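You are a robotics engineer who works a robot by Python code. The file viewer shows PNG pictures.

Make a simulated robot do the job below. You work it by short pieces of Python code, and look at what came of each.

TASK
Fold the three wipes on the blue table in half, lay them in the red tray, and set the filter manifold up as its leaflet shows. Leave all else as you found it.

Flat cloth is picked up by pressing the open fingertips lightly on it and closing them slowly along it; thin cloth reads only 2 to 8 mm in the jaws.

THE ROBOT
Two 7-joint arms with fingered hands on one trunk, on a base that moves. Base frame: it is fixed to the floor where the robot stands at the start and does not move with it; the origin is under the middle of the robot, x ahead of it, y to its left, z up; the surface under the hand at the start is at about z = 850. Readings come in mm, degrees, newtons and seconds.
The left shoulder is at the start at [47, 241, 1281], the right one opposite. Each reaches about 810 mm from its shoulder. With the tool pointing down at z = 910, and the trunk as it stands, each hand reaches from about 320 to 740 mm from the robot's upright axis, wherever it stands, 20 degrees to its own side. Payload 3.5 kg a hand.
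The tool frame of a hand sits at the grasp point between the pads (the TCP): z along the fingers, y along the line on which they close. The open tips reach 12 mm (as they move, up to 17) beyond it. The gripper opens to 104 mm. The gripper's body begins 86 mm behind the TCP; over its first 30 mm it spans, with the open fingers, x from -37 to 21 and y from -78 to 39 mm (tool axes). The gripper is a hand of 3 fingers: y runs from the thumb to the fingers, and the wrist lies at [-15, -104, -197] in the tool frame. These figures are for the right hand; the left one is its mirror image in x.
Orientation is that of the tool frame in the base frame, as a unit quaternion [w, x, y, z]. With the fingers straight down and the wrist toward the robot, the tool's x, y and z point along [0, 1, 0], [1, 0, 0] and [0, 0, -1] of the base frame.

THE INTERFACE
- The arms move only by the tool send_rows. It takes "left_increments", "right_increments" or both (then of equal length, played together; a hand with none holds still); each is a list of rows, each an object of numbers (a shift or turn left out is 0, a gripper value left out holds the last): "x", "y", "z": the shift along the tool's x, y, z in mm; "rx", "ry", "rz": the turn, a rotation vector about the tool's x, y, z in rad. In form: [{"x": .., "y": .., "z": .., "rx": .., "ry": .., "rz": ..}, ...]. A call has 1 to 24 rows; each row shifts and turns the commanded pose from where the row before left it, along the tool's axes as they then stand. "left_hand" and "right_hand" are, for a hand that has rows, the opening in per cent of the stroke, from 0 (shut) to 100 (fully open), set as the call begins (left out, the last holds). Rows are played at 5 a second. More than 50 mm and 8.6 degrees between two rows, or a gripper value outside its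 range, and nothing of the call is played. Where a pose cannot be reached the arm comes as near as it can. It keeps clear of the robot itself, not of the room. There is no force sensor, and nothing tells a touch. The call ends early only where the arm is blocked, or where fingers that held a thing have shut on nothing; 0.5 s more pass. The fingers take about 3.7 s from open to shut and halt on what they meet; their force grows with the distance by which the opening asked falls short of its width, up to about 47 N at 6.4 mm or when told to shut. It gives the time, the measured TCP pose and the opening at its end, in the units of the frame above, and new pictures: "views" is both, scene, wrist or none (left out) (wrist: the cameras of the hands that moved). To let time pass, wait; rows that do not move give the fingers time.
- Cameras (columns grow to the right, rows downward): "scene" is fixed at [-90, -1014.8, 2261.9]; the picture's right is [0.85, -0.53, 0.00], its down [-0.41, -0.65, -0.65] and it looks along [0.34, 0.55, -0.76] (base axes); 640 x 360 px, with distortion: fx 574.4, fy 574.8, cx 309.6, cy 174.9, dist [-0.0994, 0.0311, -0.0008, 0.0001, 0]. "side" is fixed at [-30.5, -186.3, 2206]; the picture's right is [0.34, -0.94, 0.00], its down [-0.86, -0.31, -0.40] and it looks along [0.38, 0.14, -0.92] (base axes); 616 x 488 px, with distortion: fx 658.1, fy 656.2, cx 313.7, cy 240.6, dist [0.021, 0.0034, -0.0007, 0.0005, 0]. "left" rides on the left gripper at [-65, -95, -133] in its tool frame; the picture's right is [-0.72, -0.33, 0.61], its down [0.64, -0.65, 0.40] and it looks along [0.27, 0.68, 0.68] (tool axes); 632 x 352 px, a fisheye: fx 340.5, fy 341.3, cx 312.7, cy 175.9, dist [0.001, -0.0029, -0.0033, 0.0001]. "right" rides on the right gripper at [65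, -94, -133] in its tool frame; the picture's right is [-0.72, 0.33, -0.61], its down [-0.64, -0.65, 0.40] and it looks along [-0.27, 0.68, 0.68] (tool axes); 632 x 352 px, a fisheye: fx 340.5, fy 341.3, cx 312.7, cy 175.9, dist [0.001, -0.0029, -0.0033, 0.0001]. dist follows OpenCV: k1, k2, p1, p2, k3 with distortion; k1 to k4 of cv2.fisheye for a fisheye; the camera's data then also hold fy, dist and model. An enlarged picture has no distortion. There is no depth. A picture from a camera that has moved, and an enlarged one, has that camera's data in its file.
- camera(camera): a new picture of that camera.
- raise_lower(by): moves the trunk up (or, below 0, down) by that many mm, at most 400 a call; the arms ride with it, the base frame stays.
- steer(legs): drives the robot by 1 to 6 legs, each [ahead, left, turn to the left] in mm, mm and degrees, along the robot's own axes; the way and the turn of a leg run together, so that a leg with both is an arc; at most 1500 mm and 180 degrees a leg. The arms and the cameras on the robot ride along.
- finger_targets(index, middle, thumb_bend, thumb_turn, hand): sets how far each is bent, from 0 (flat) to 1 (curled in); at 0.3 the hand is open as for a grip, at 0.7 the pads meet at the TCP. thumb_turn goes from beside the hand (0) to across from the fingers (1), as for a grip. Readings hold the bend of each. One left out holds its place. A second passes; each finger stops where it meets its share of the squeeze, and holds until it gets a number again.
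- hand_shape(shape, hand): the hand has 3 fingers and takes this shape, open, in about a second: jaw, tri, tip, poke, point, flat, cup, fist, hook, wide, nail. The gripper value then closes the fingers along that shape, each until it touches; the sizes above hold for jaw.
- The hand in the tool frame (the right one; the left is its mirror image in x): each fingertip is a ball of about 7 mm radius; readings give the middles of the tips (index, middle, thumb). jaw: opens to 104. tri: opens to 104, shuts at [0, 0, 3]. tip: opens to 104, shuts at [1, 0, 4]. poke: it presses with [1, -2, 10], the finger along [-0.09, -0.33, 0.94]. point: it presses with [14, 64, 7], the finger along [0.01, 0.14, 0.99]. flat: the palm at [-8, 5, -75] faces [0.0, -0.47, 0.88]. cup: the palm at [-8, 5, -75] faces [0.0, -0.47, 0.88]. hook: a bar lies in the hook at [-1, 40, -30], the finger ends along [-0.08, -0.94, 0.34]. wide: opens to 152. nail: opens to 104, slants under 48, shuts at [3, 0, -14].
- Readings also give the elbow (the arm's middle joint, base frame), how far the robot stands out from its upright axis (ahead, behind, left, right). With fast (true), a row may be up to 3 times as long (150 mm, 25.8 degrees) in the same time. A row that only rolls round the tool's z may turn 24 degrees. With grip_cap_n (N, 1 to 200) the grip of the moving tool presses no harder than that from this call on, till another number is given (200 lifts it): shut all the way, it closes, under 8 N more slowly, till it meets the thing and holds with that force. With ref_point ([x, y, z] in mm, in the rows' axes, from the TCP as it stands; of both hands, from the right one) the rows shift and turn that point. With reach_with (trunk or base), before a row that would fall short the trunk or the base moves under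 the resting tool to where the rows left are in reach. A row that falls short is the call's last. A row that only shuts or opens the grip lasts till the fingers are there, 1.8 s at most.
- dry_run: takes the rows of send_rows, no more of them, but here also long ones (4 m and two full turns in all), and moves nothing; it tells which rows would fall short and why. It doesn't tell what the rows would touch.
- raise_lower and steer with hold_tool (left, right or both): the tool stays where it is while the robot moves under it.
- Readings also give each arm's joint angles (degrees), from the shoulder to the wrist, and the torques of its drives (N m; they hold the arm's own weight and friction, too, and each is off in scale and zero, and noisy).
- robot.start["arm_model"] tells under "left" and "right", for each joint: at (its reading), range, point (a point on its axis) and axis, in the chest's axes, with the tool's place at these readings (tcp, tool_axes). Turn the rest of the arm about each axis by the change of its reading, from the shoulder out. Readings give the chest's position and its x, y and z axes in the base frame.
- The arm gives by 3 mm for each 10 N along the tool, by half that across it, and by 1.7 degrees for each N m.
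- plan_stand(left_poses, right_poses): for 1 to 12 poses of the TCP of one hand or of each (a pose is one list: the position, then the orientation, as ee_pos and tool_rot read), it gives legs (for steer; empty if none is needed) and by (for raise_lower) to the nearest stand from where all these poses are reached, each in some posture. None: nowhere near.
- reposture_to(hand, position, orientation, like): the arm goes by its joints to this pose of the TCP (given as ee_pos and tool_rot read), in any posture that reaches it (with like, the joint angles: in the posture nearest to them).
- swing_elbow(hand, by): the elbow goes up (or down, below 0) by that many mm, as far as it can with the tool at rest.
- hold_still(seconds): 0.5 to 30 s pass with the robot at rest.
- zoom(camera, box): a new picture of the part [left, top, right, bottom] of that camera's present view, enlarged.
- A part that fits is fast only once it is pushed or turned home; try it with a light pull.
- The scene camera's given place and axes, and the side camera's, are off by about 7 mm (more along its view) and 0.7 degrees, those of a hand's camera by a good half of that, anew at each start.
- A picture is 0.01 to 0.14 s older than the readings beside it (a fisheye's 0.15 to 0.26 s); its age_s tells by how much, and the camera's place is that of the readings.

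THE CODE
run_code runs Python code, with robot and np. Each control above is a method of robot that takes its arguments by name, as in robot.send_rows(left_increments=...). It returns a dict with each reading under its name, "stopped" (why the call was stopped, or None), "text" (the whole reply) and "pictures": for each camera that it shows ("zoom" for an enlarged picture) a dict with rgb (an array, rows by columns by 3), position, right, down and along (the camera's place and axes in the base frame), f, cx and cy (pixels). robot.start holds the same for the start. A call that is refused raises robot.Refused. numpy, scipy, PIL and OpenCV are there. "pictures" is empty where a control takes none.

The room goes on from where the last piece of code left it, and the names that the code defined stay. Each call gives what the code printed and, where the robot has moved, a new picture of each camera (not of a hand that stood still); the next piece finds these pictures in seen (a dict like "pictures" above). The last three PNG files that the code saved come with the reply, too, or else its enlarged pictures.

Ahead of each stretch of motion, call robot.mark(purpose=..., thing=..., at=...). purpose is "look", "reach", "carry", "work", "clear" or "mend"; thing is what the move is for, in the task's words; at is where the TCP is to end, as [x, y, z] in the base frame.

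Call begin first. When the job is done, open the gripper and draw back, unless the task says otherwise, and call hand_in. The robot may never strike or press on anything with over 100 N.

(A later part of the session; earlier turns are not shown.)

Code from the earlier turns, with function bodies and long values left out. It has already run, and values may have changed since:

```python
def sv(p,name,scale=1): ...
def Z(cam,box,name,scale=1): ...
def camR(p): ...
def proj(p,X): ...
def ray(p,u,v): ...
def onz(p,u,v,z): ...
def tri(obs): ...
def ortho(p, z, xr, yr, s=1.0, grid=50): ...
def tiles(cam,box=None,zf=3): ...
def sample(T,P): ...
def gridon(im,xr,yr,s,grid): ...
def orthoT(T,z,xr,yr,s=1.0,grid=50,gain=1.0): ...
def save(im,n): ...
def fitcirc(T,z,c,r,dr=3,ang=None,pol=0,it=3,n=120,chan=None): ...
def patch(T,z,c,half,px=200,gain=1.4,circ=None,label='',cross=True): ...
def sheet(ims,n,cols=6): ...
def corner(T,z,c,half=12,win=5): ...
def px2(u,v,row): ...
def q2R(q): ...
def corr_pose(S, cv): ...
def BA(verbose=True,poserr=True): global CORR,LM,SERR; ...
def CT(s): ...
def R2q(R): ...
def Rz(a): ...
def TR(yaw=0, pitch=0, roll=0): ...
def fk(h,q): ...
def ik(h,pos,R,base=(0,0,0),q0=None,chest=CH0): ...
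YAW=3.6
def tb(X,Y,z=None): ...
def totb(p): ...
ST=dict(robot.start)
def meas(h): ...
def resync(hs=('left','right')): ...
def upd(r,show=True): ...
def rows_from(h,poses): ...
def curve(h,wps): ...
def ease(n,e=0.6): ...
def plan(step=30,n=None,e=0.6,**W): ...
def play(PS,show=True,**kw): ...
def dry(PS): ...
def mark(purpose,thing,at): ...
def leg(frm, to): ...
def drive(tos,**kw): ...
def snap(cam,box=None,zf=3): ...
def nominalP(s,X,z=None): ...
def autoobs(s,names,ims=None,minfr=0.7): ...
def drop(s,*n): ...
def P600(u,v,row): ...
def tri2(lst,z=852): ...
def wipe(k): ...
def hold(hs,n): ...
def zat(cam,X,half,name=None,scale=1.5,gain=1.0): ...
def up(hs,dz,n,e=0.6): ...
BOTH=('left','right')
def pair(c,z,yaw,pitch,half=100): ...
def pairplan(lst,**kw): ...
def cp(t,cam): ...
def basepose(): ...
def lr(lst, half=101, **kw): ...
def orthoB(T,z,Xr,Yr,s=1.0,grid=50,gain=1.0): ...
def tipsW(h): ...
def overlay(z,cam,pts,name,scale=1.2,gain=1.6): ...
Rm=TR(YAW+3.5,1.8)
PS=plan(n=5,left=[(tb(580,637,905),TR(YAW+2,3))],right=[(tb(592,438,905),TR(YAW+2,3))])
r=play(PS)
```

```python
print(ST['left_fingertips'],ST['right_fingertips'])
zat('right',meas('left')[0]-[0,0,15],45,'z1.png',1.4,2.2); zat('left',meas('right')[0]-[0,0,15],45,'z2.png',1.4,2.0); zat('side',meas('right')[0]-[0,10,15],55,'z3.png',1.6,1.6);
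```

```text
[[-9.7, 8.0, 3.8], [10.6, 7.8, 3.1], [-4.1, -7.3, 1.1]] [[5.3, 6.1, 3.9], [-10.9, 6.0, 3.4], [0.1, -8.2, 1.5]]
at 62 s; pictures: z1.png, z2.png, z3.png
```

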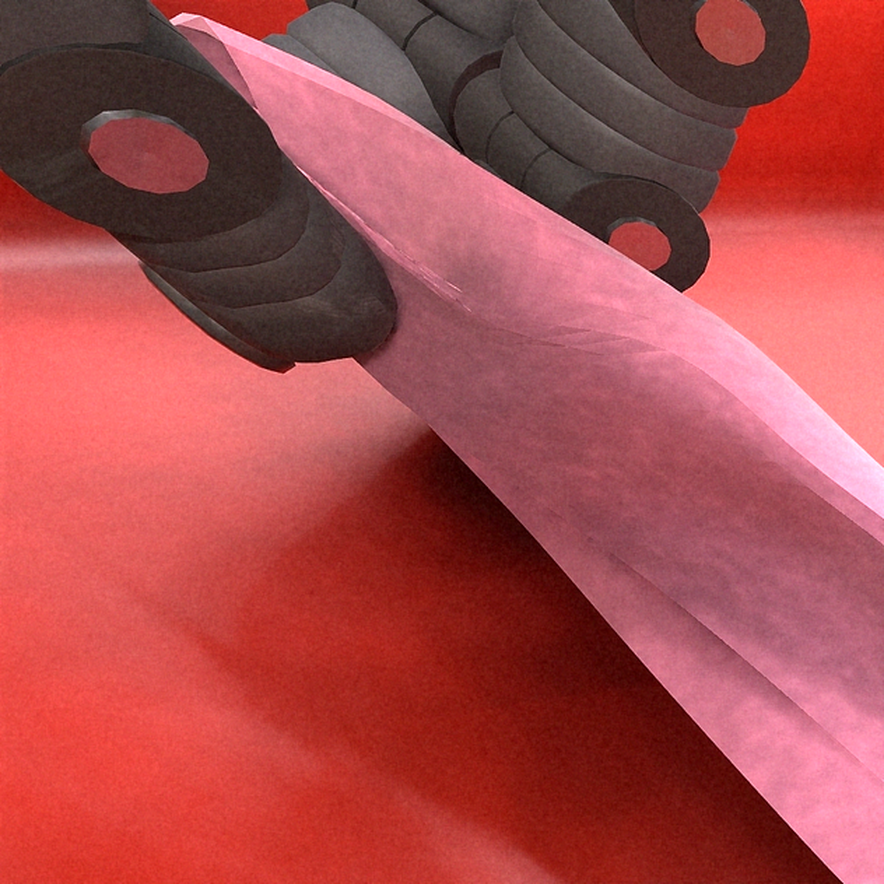

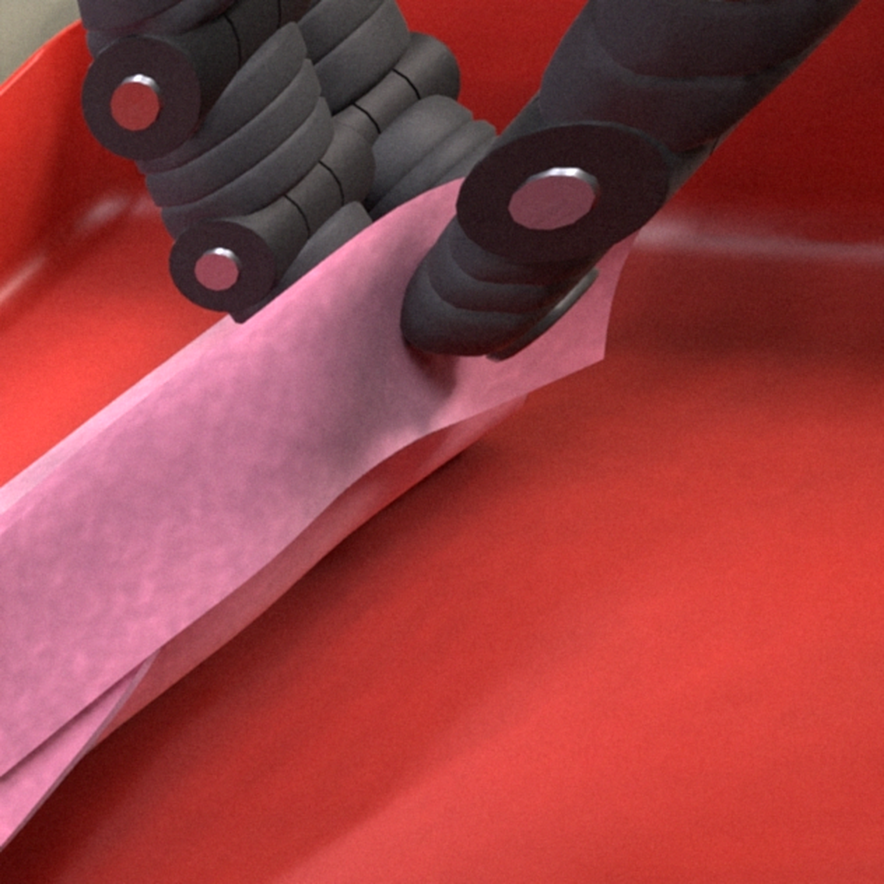

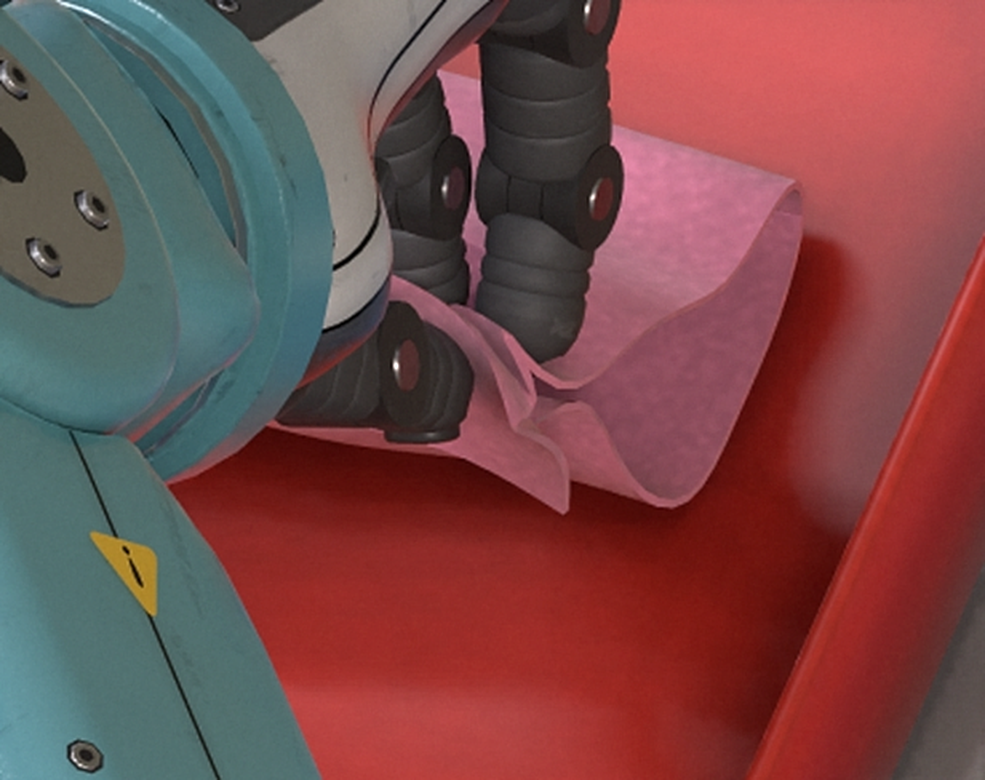

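```python
Rm=TR(YAW+2,2)
PS=plan(n=5,left=[(tb(560,637,869),Rm)],right=[(tb(570,438,869),Rm)])
r=play(PS)
r=play(hold(BOTH,3),left_hand=20,right_hand=20)
for h in BOTH: print(r[h+'_fingertips'])
zat('left',meas('left')[0],55,'z1.png',1.2,1.7); zat('right',meas('right')[0],55,'z2.png',1.2,1.7); zat('scene',tb(580,430,870),50,'z3.png',1.5,1.8);
```

```text
left [519.1 670.9 870. ] err [ 0.2 -0.   1. ] [-0.3 -0.1  0.1] w 5.3
right [542.3 474.  871.3] err [0.9 1.1 2.3] [ 0.2 -0.4  0.2] w 1.7
t 63.8 base [-43.4, 551.7, 4.9] chest [-17.7, 553.1, 1282.9]
left [519.4 671.  869.4] err [0.5 0.1 0.4] [-0.1  0.   0.1] w 19.5
right [541.8 473.  868.6] err [ 0.4  0.1 -0.4] [ 0.2 -0.2  0.2] w 17.5
t 65.9 base [-43.3, 551.7, 4.9] chest [-17.1, 553.0, 1282.8]
[[-5.7, 16.7, 4.4], [10.4, 16.9, 3.7], [-0.6, -18.5, 3.2]]
[[5.4, 10.8, 0.9], [-10.9, 13.3, 2.9], [0.5, -7.9, -0.2]]
at 66 s; pictures: scene, right, left, side, z1.png, z2.png, z3.png
```

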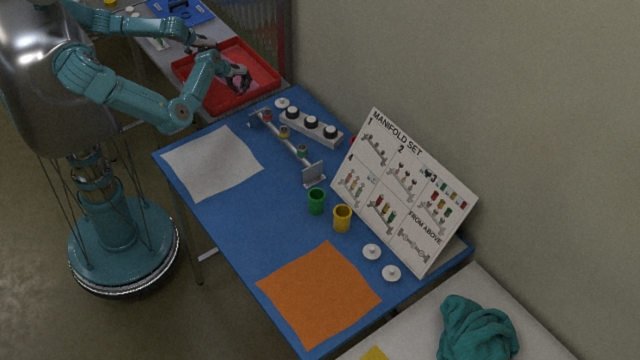

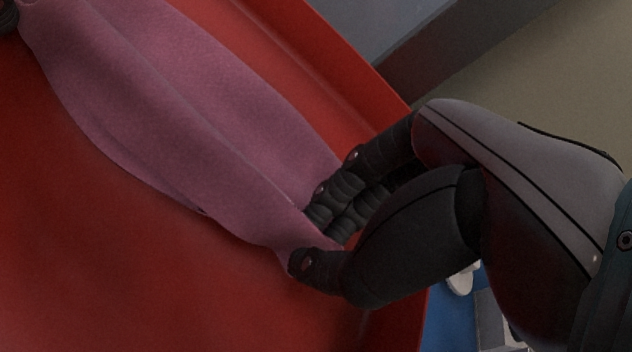

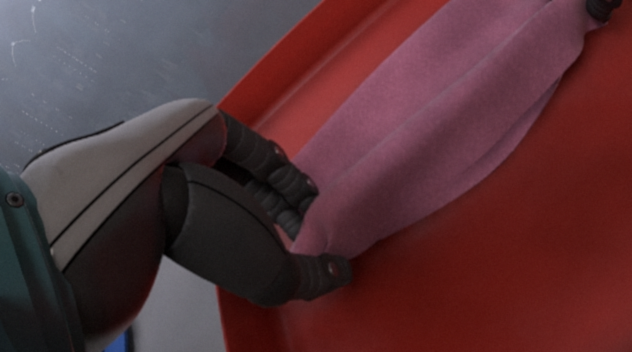

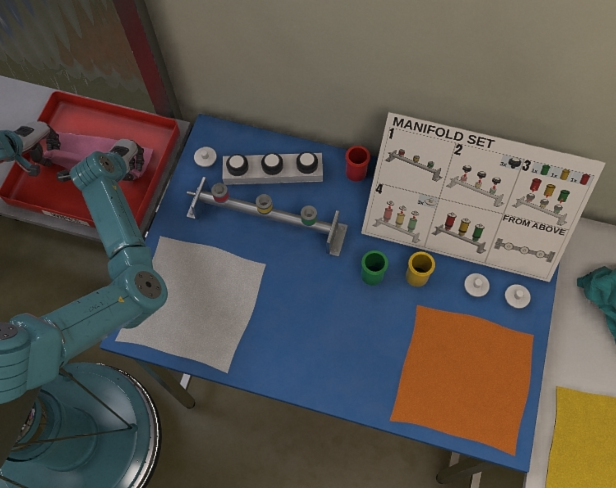

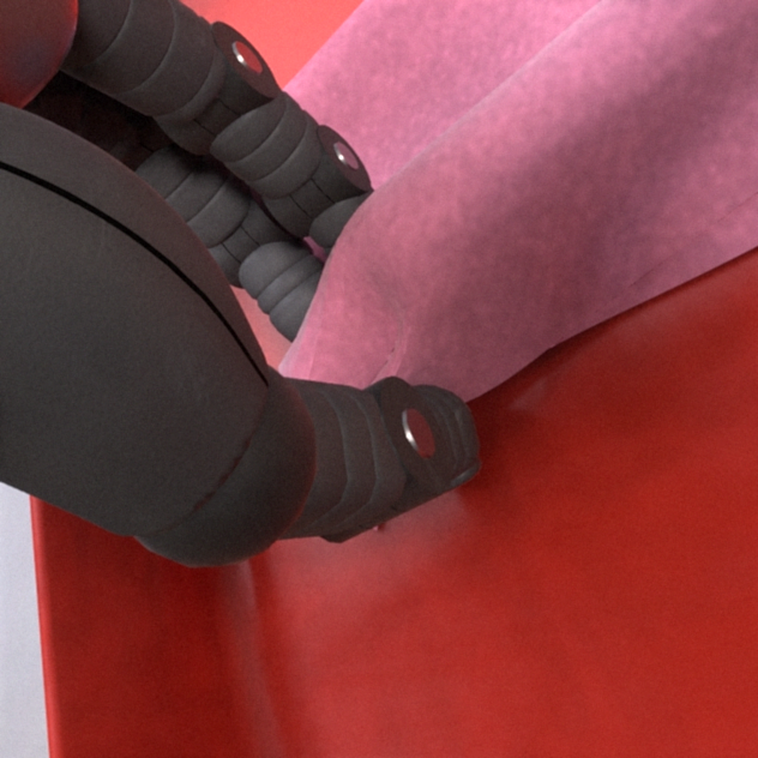

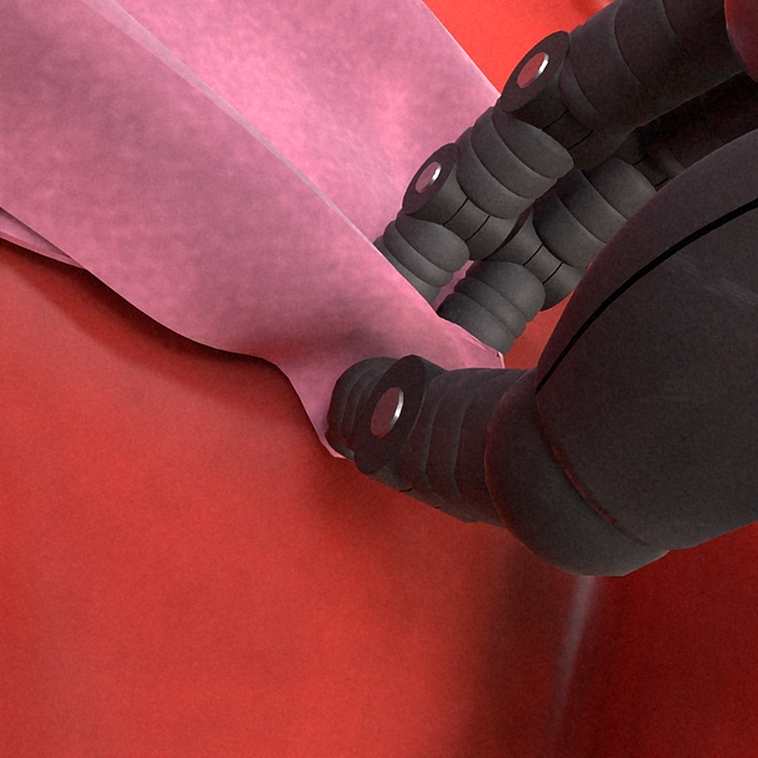

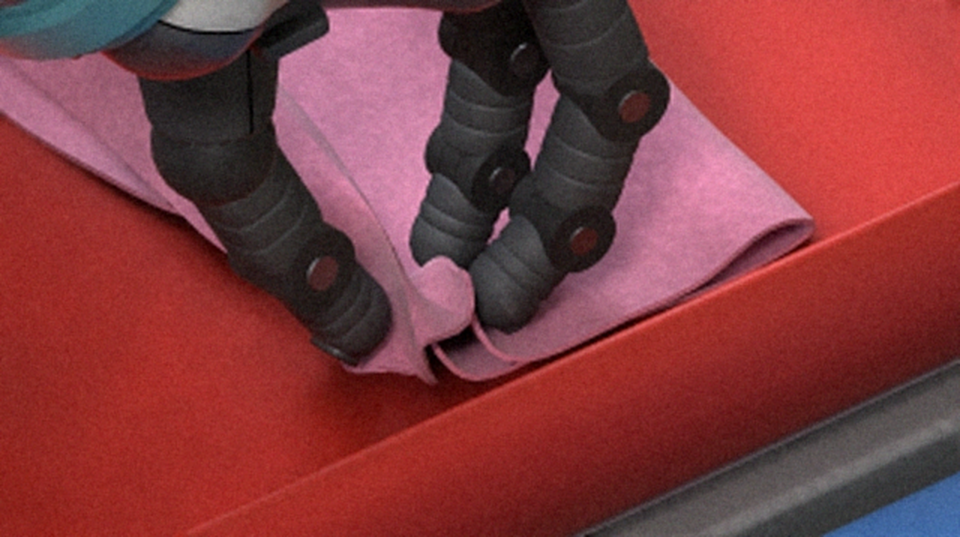

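```python
r=play(hold(BOTH,2),left_hand=26,right_hand=28,show=False)
r=play(up(BOTH,10,3))
for h in BOTH: print(r[h+'_fingertips'])
zat('left',meas('left')[0],55,'z1.png',1.2,1.7); zat('right',meas('right')[0],55,'z2.png',1.2,1.7); zat('scene',tb(580,430,870),50,'z3.png',1.5,1.8);
```

```text
left [519.4 671.  879.2] err [0.5 0.1 0.2] [-0.1  0.   0.1] w 24.8
right [541.5 473.5 878.2] err [ 0.1  0.6 -0.8] [ 0.2 -0.2  0.2] w 30.4
t 68.4 base [-43.3, 551.7, 4.9] chest [-17.1, 553.0, 1282.8]
[[-6.3, 19.7, 4.1], [10.9, 19.4, 4.3], [0.7, -21.2, 3.5]]
[[6.1, 21.1, 3.0], [-10.9, 20.5, 3.2], [0.1, -22.1, 1.6]]
at 68 s; pictures: scene, right, left, side, z1.png, z2.png, z3.png
```

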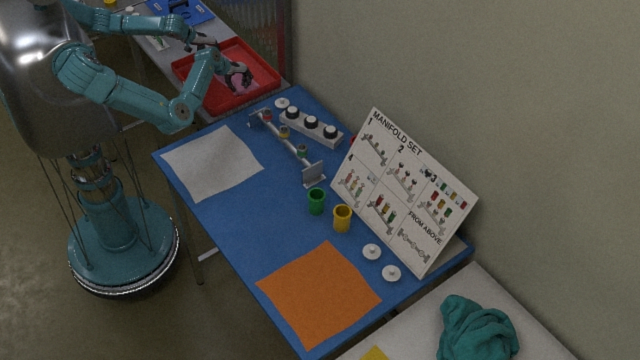

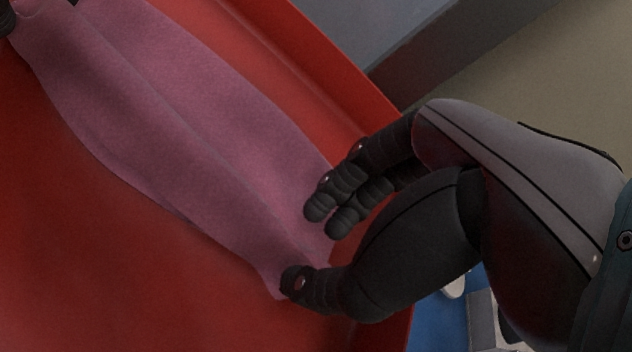

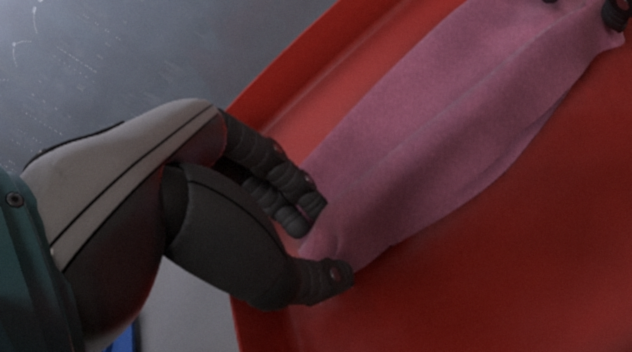

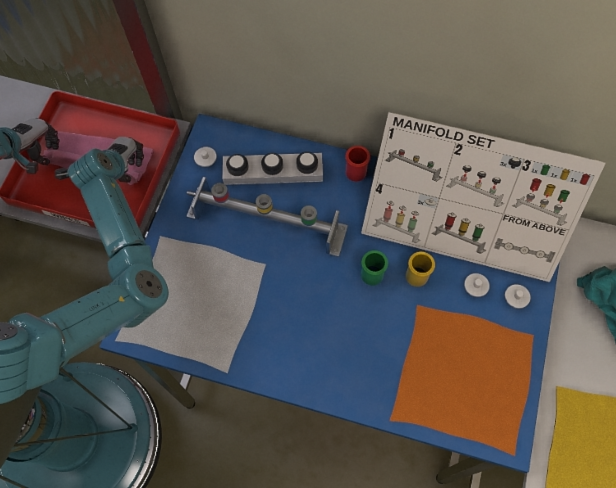

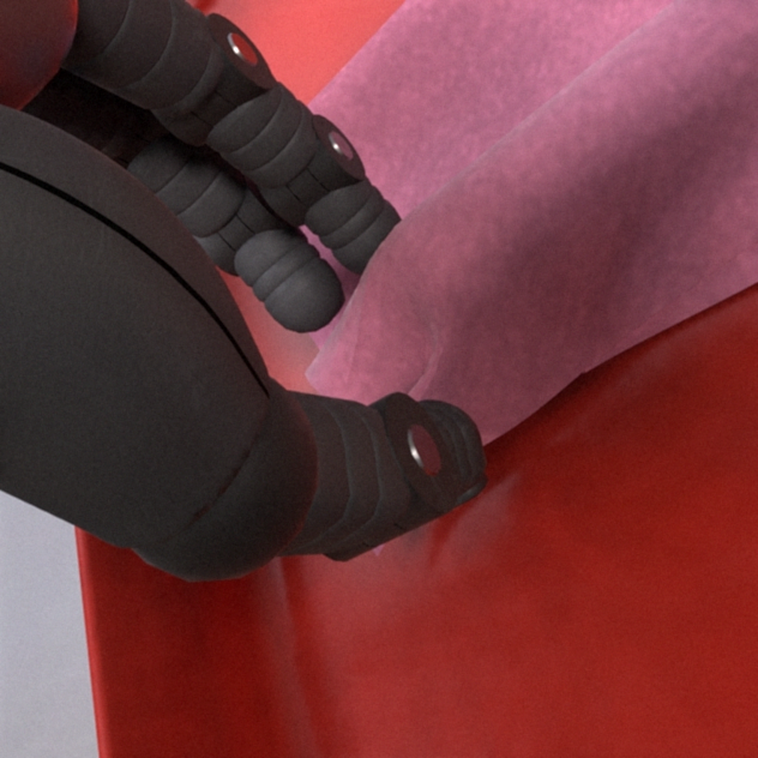

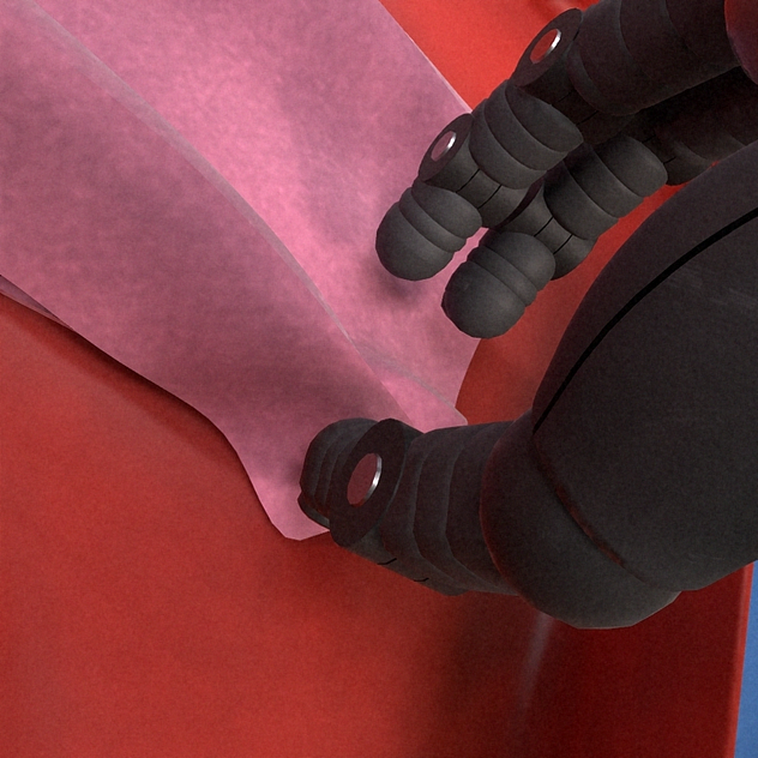

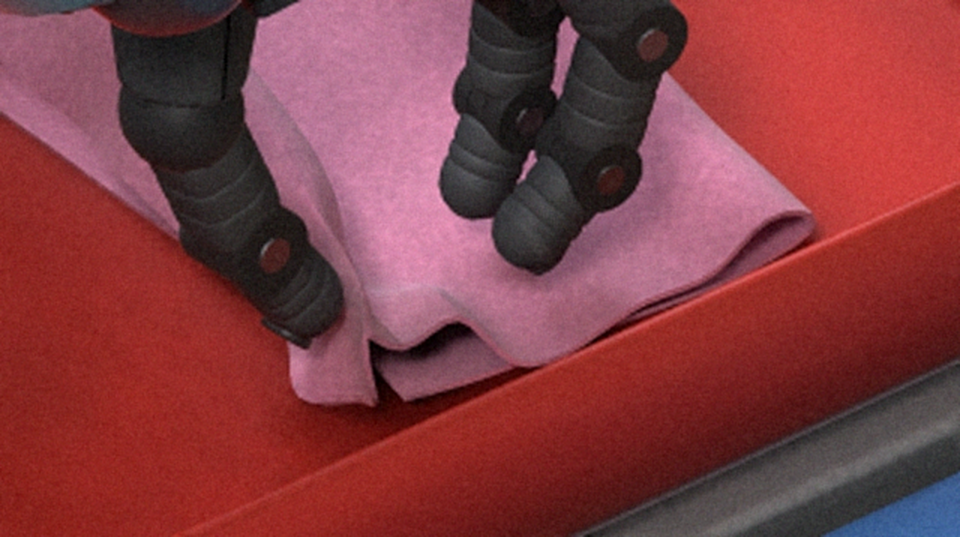

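```python
a=zat('side',tb(575,425,868),45,'z1.png',1.6,1.6); b=zat('left',tb(570,480,868),75,'z2.png',1.4,1.9); c_=zat('right',tb(560,600,868),65,'z3.png',1.4,2.1)
```

```text
at 68 s; pictures: z1.png, z2.png, z3.png
```

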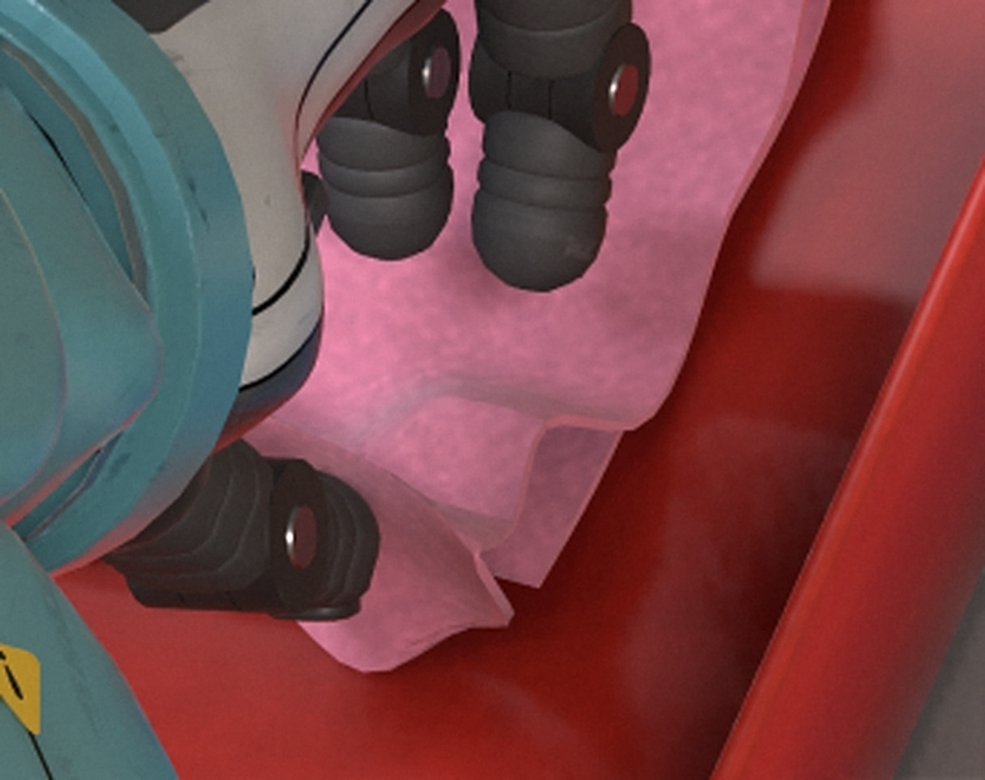

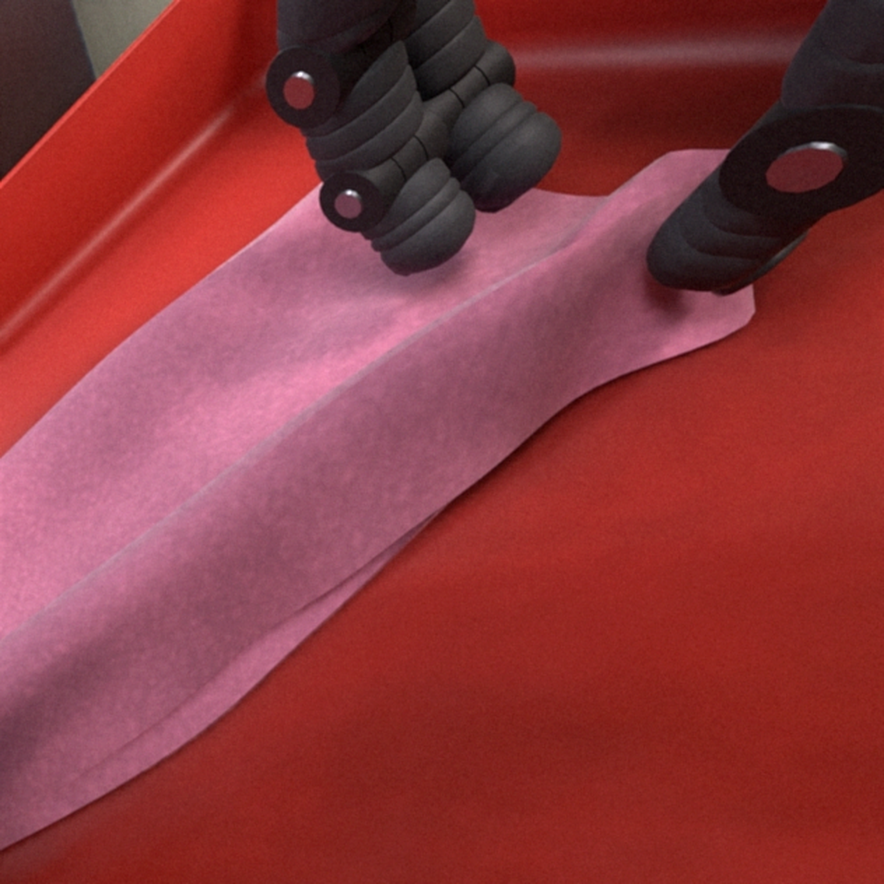

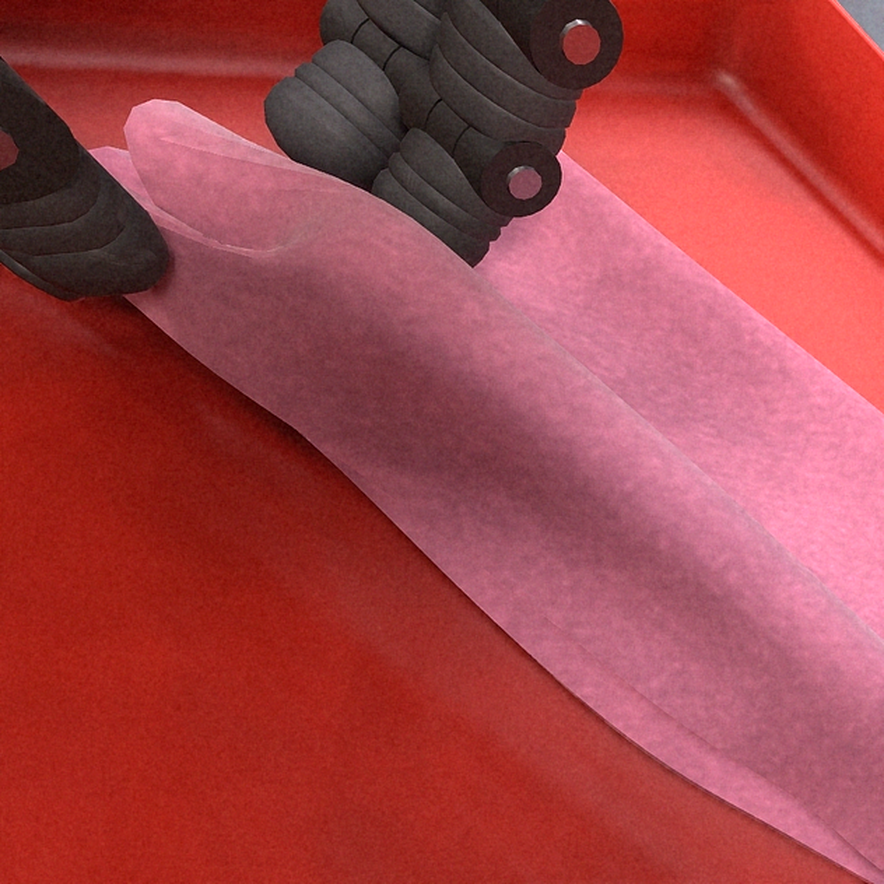

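```python
PS=plan(n=2,left=[(tb(561,637,878),Rm)],right=[(tb(565,444,875.5),Rm)])
r=play(PS,show=False)
r=play(hold(BOTH,6),left_hand=0,right_hand=0,grip_cap_n=25)
for h in BOTH: print(r[h+'_fingertips'])
PS=plan(n=4,left=[(tb(566,640,910),Rm)],right=[(tb(570,441,910),Rm)])
r=play(PS)
zat('left',meas('left')[0]-[0,0,25],75,'z1.png',1.2,1.7); zat('right',meas('right')[0]-[0,0,25],75,'z2.png',1.2,1.7); zat('scene',tb(590,430,880),65,'z3.png',1.5,1.8);
```

```text
left [519.4 670.8 878.6] err [-0.5 -0.2  0.6] [-0.2 -0.   0.1] w 0.0
right [536.3 479.  875.3] err [ 0.3  0.4 -0.2] [ 0.2 -0.2  0.2] w 0.0
t 72.5 base [-43.3, 551.7, 4.9] chest [-17.2, 553.0, 1282.8]
[[-7.1, 5.3, 5.1], [12.9, 1.7, 4.2], [-0.5, -8.8, 5.1]]
[[7.2, 4.3, 4.5], [-11.4, 2.0, 4.9], [-0.4, -9.0, 3.4]]
left [524.6 673.  910. ] err [-0.1 -1.3  0. ] [-0.3 -0.   0.1] w 0.0
right [541.8 477.3 909.4] err [ 0.6  1.4 -0.6] [ 0.2 -0.2  0.2] w 0.0
t 73.8 base [-43.3, 551.7, 4.9] chest [-17.1, 553.0, 1283.2]
at 74 s; pictures: scene, right, left, side, z1.png, z2.png, z3.png
```

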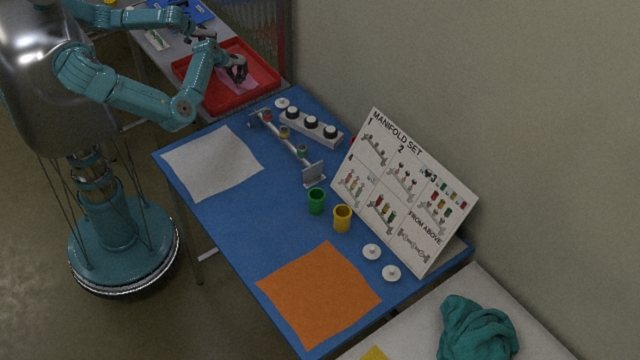

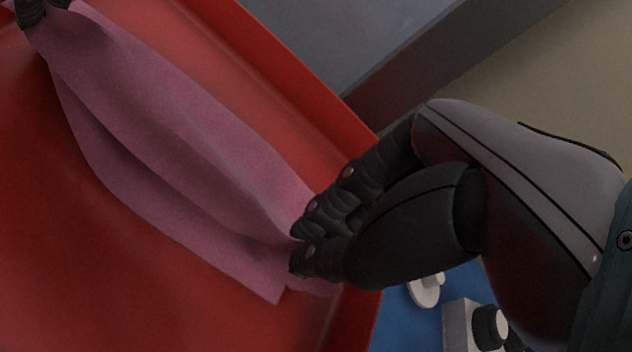

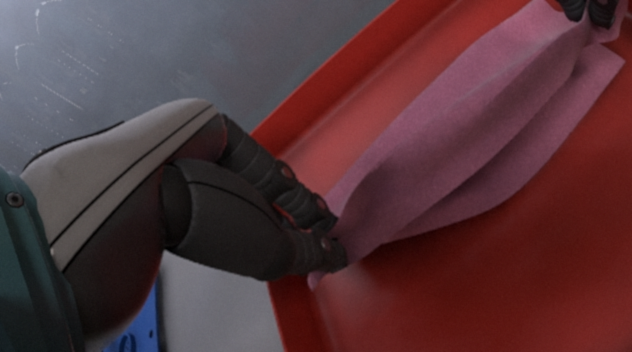

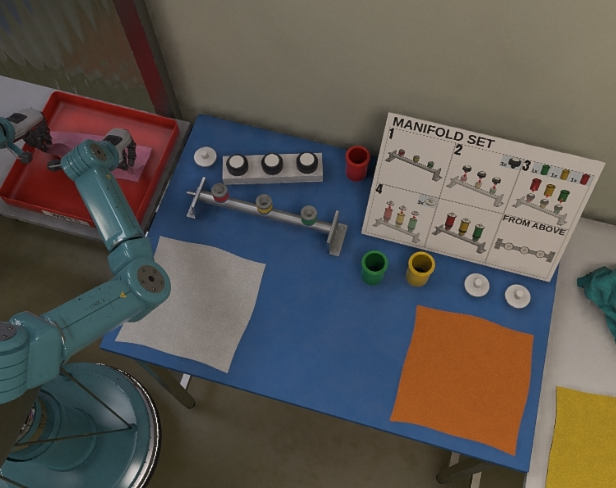

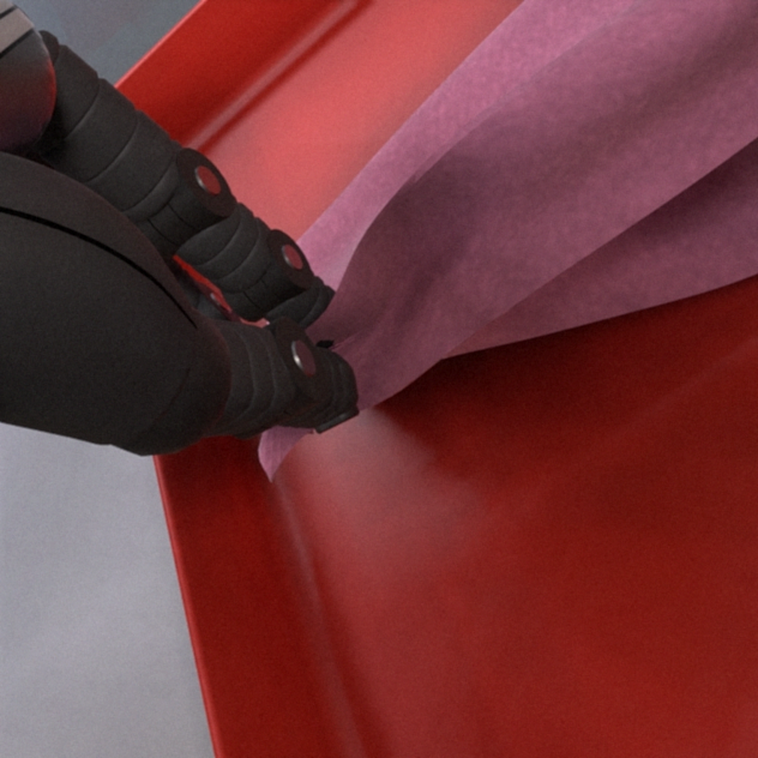

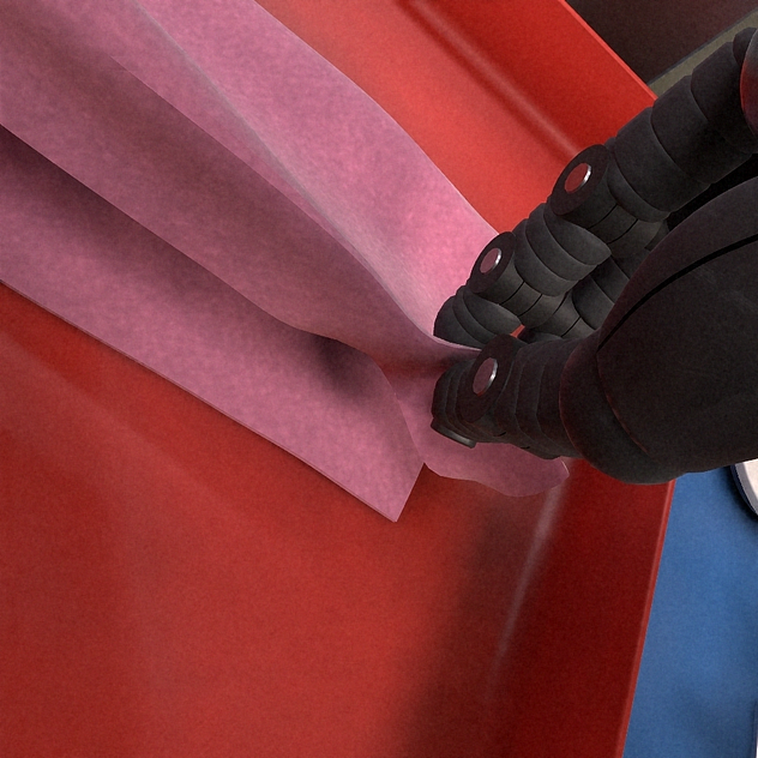

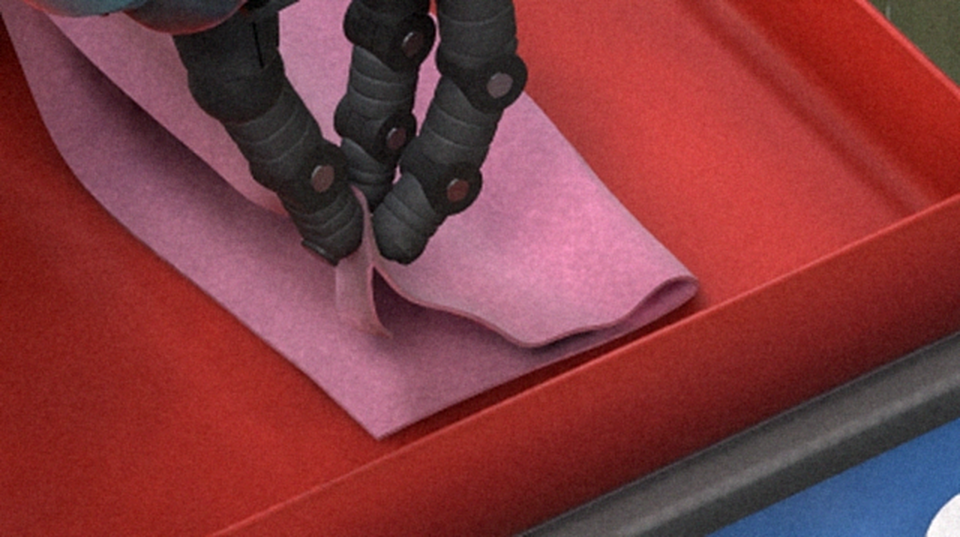

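```python
print(ST['left_fingertips'],ST['right_fingertips'])
zat('right',meas('left')[0]-[0,15,20],55,'z1.png',1.4,2.2); zat('side',meas('left')[0]-[0,0,20],70,'z2.png',1.6,1.6); zat('scene',meas('left')[0]-[0,0,20],60,'z3.png',1.5,1.8);
```

```text
[[-7.1, 5.3, 5.1], [12.9, 1.7, 4.2], [-0.5, -8.8, 5.1]] [[7.2, 4.3, 4.5], [-11.4, 2.0, 4.9], [-0.4, -9.0, 3.4]]
at 74 s; pictures: z1.png, z2.png, z3.png
```

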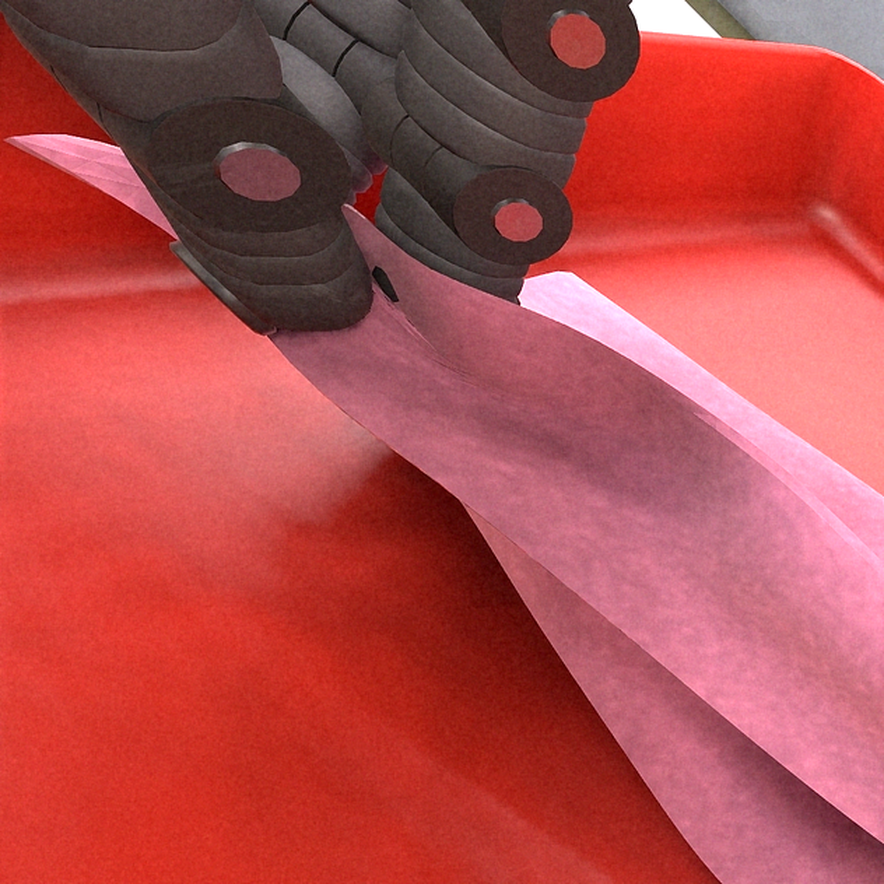

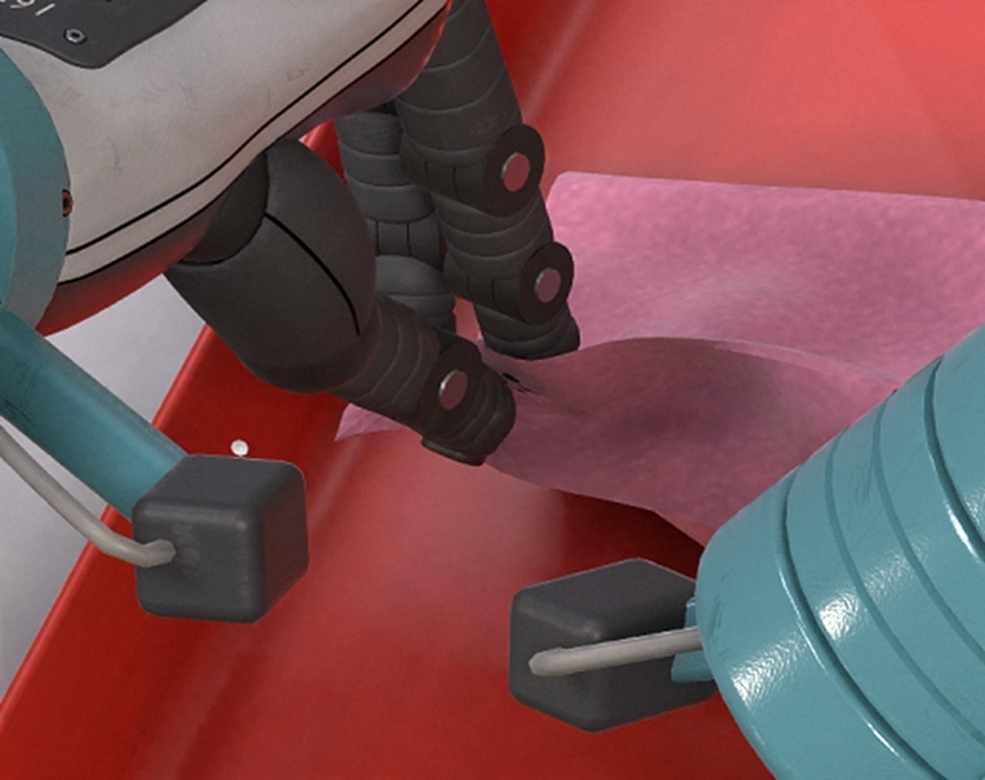

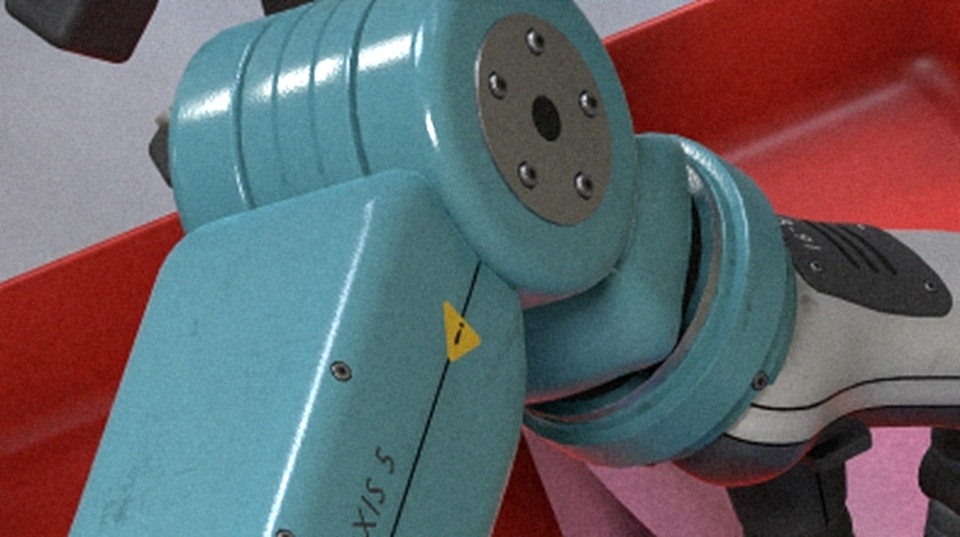

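```python
PS=plan(step=12,left=[(tb(580,636,925),TR(YAW+6,5)),(tb(612,634,932),TR(YAW+10,8))],right=[(tb(605,444,930),TR(YAW+6,5)),(tb(660,447,940),TR(YAW+10,8))])
r=play(PS)
zat('left',tb(600,600,870),100,'z1.png',1.2,1.7); zat('right',tb(610,470,870),100,'z2.png',1.2,1.7); zat('scene',tb(620,440,890),80,'z3.png',1.5,1.8);
```

```text
left [571.1 670.6 932.8] err [ 0.1 -0.6  0.8] [-0.2 -0.1 -0.2] w 0.0
right [632.  488.  939.3] err [ 1.4  0.4 -0.7] [-0.1  0.1 -0.2] w 0.0
t 76.2 base [-43.3, 551.7, 4.9] chest [-17.2, 552.9, 1283.2]
at 76 s; pictures: scene, right, left, side, z1.png, z2.png, z3.png
```

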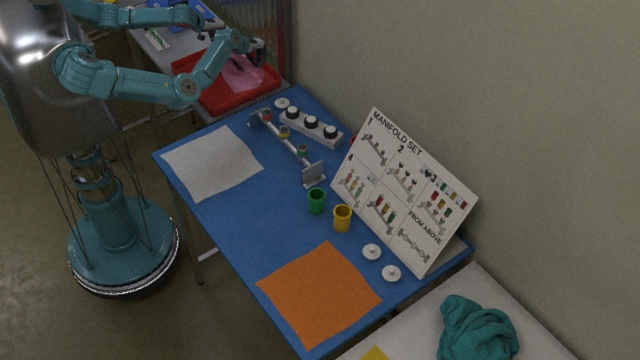

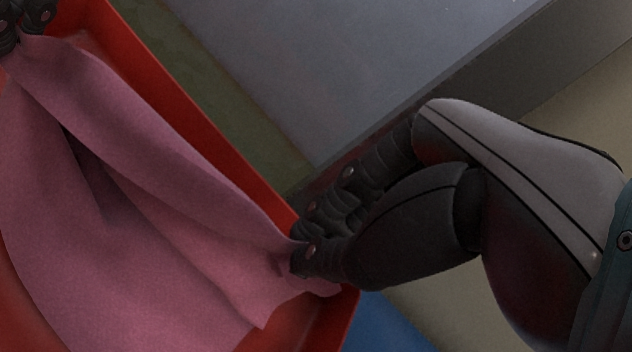

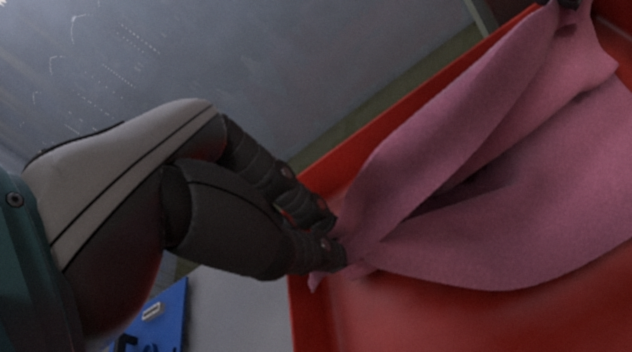

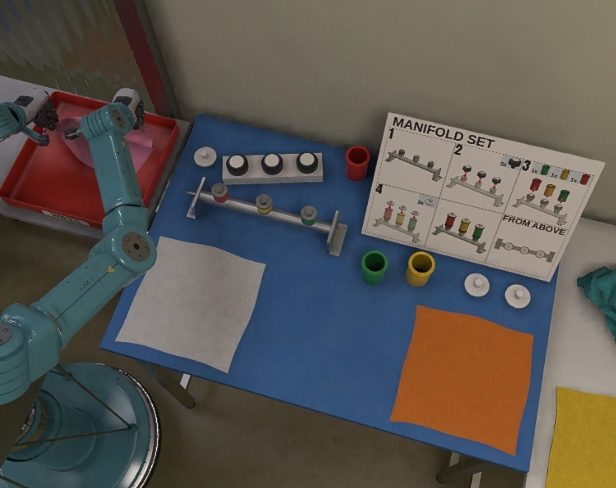

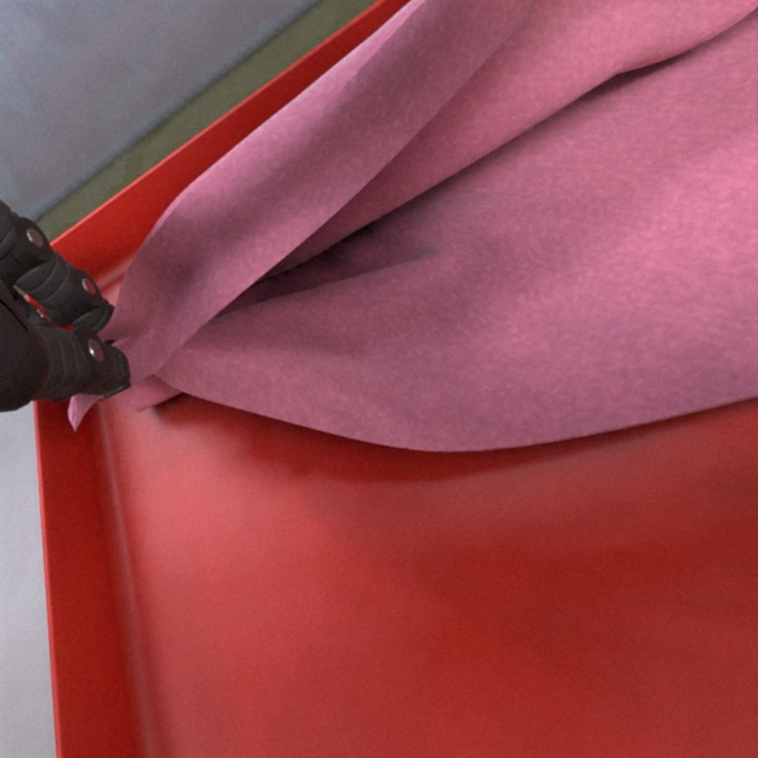

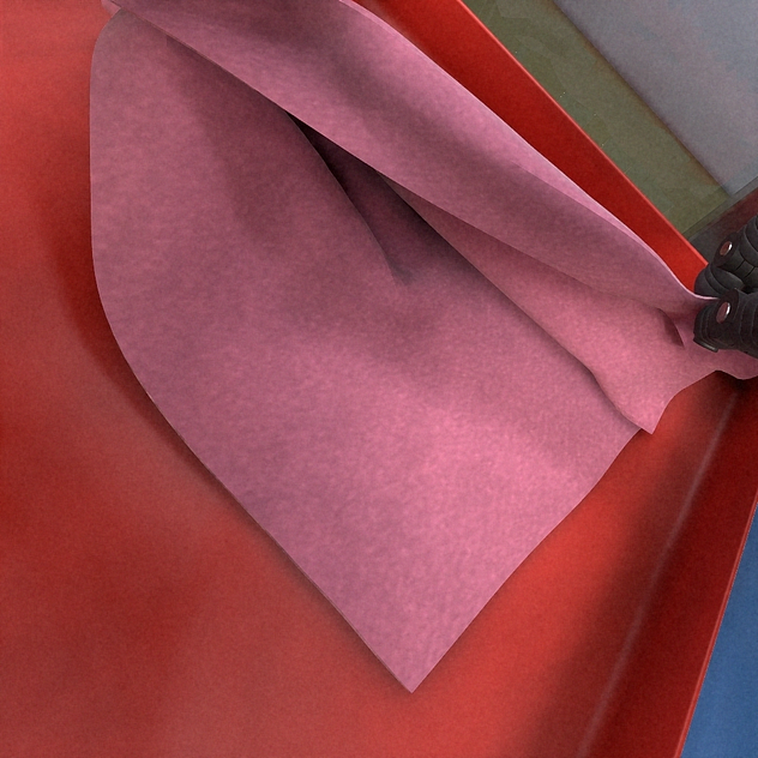

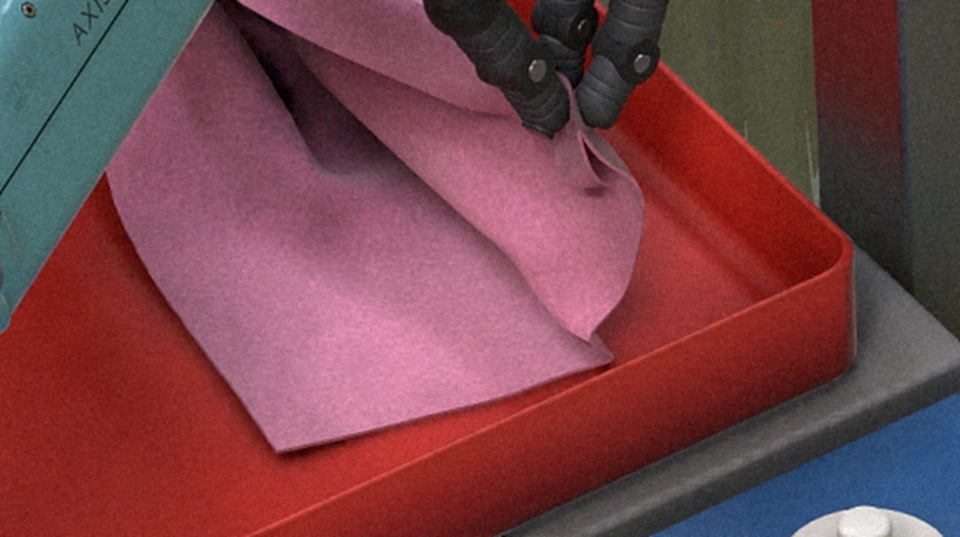

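```python
z=zat('scene',tb(620,440,890),80); A=cp(z,'scene')
print('bottom R corner',totb(onz(A,278/1.5,452/1.5,857)),'old crease R',totb(onz(A,612/1.5,360/1.5,857)))
def vline(obs):
    M=[];b=[]
    for p,u,v in obs:
        d=ray(p,u,v); n=np.array([-d[1],d[0]]); n/=np.linalg.norm(n); M.append(n); b.append(n@p['position'][:2])
    return np.linalg.lstsq(np.array(M),np.array(b),rcond=None)[0]
print('post',totb(vline([(A,817/1.5,150/1.5),(cp(seen['side'],'side'),137,60)])))
print('post by hand cam',totb(vline([(A,817/1.5,150/1.5),(cp(seen['right'],'right'),400,112)])))
zat('side',tb(760,400,900),120,'z1.png',1.2,1.6);
```

```text
bottom R corner [551.9350572  436.85998177] old crease R [655.09859706 414.45322559]
post [752.52345772 448.93445108]
post by hand cam [758.15950546 457.97517188]
at 76 s; pictures: z1.png
```

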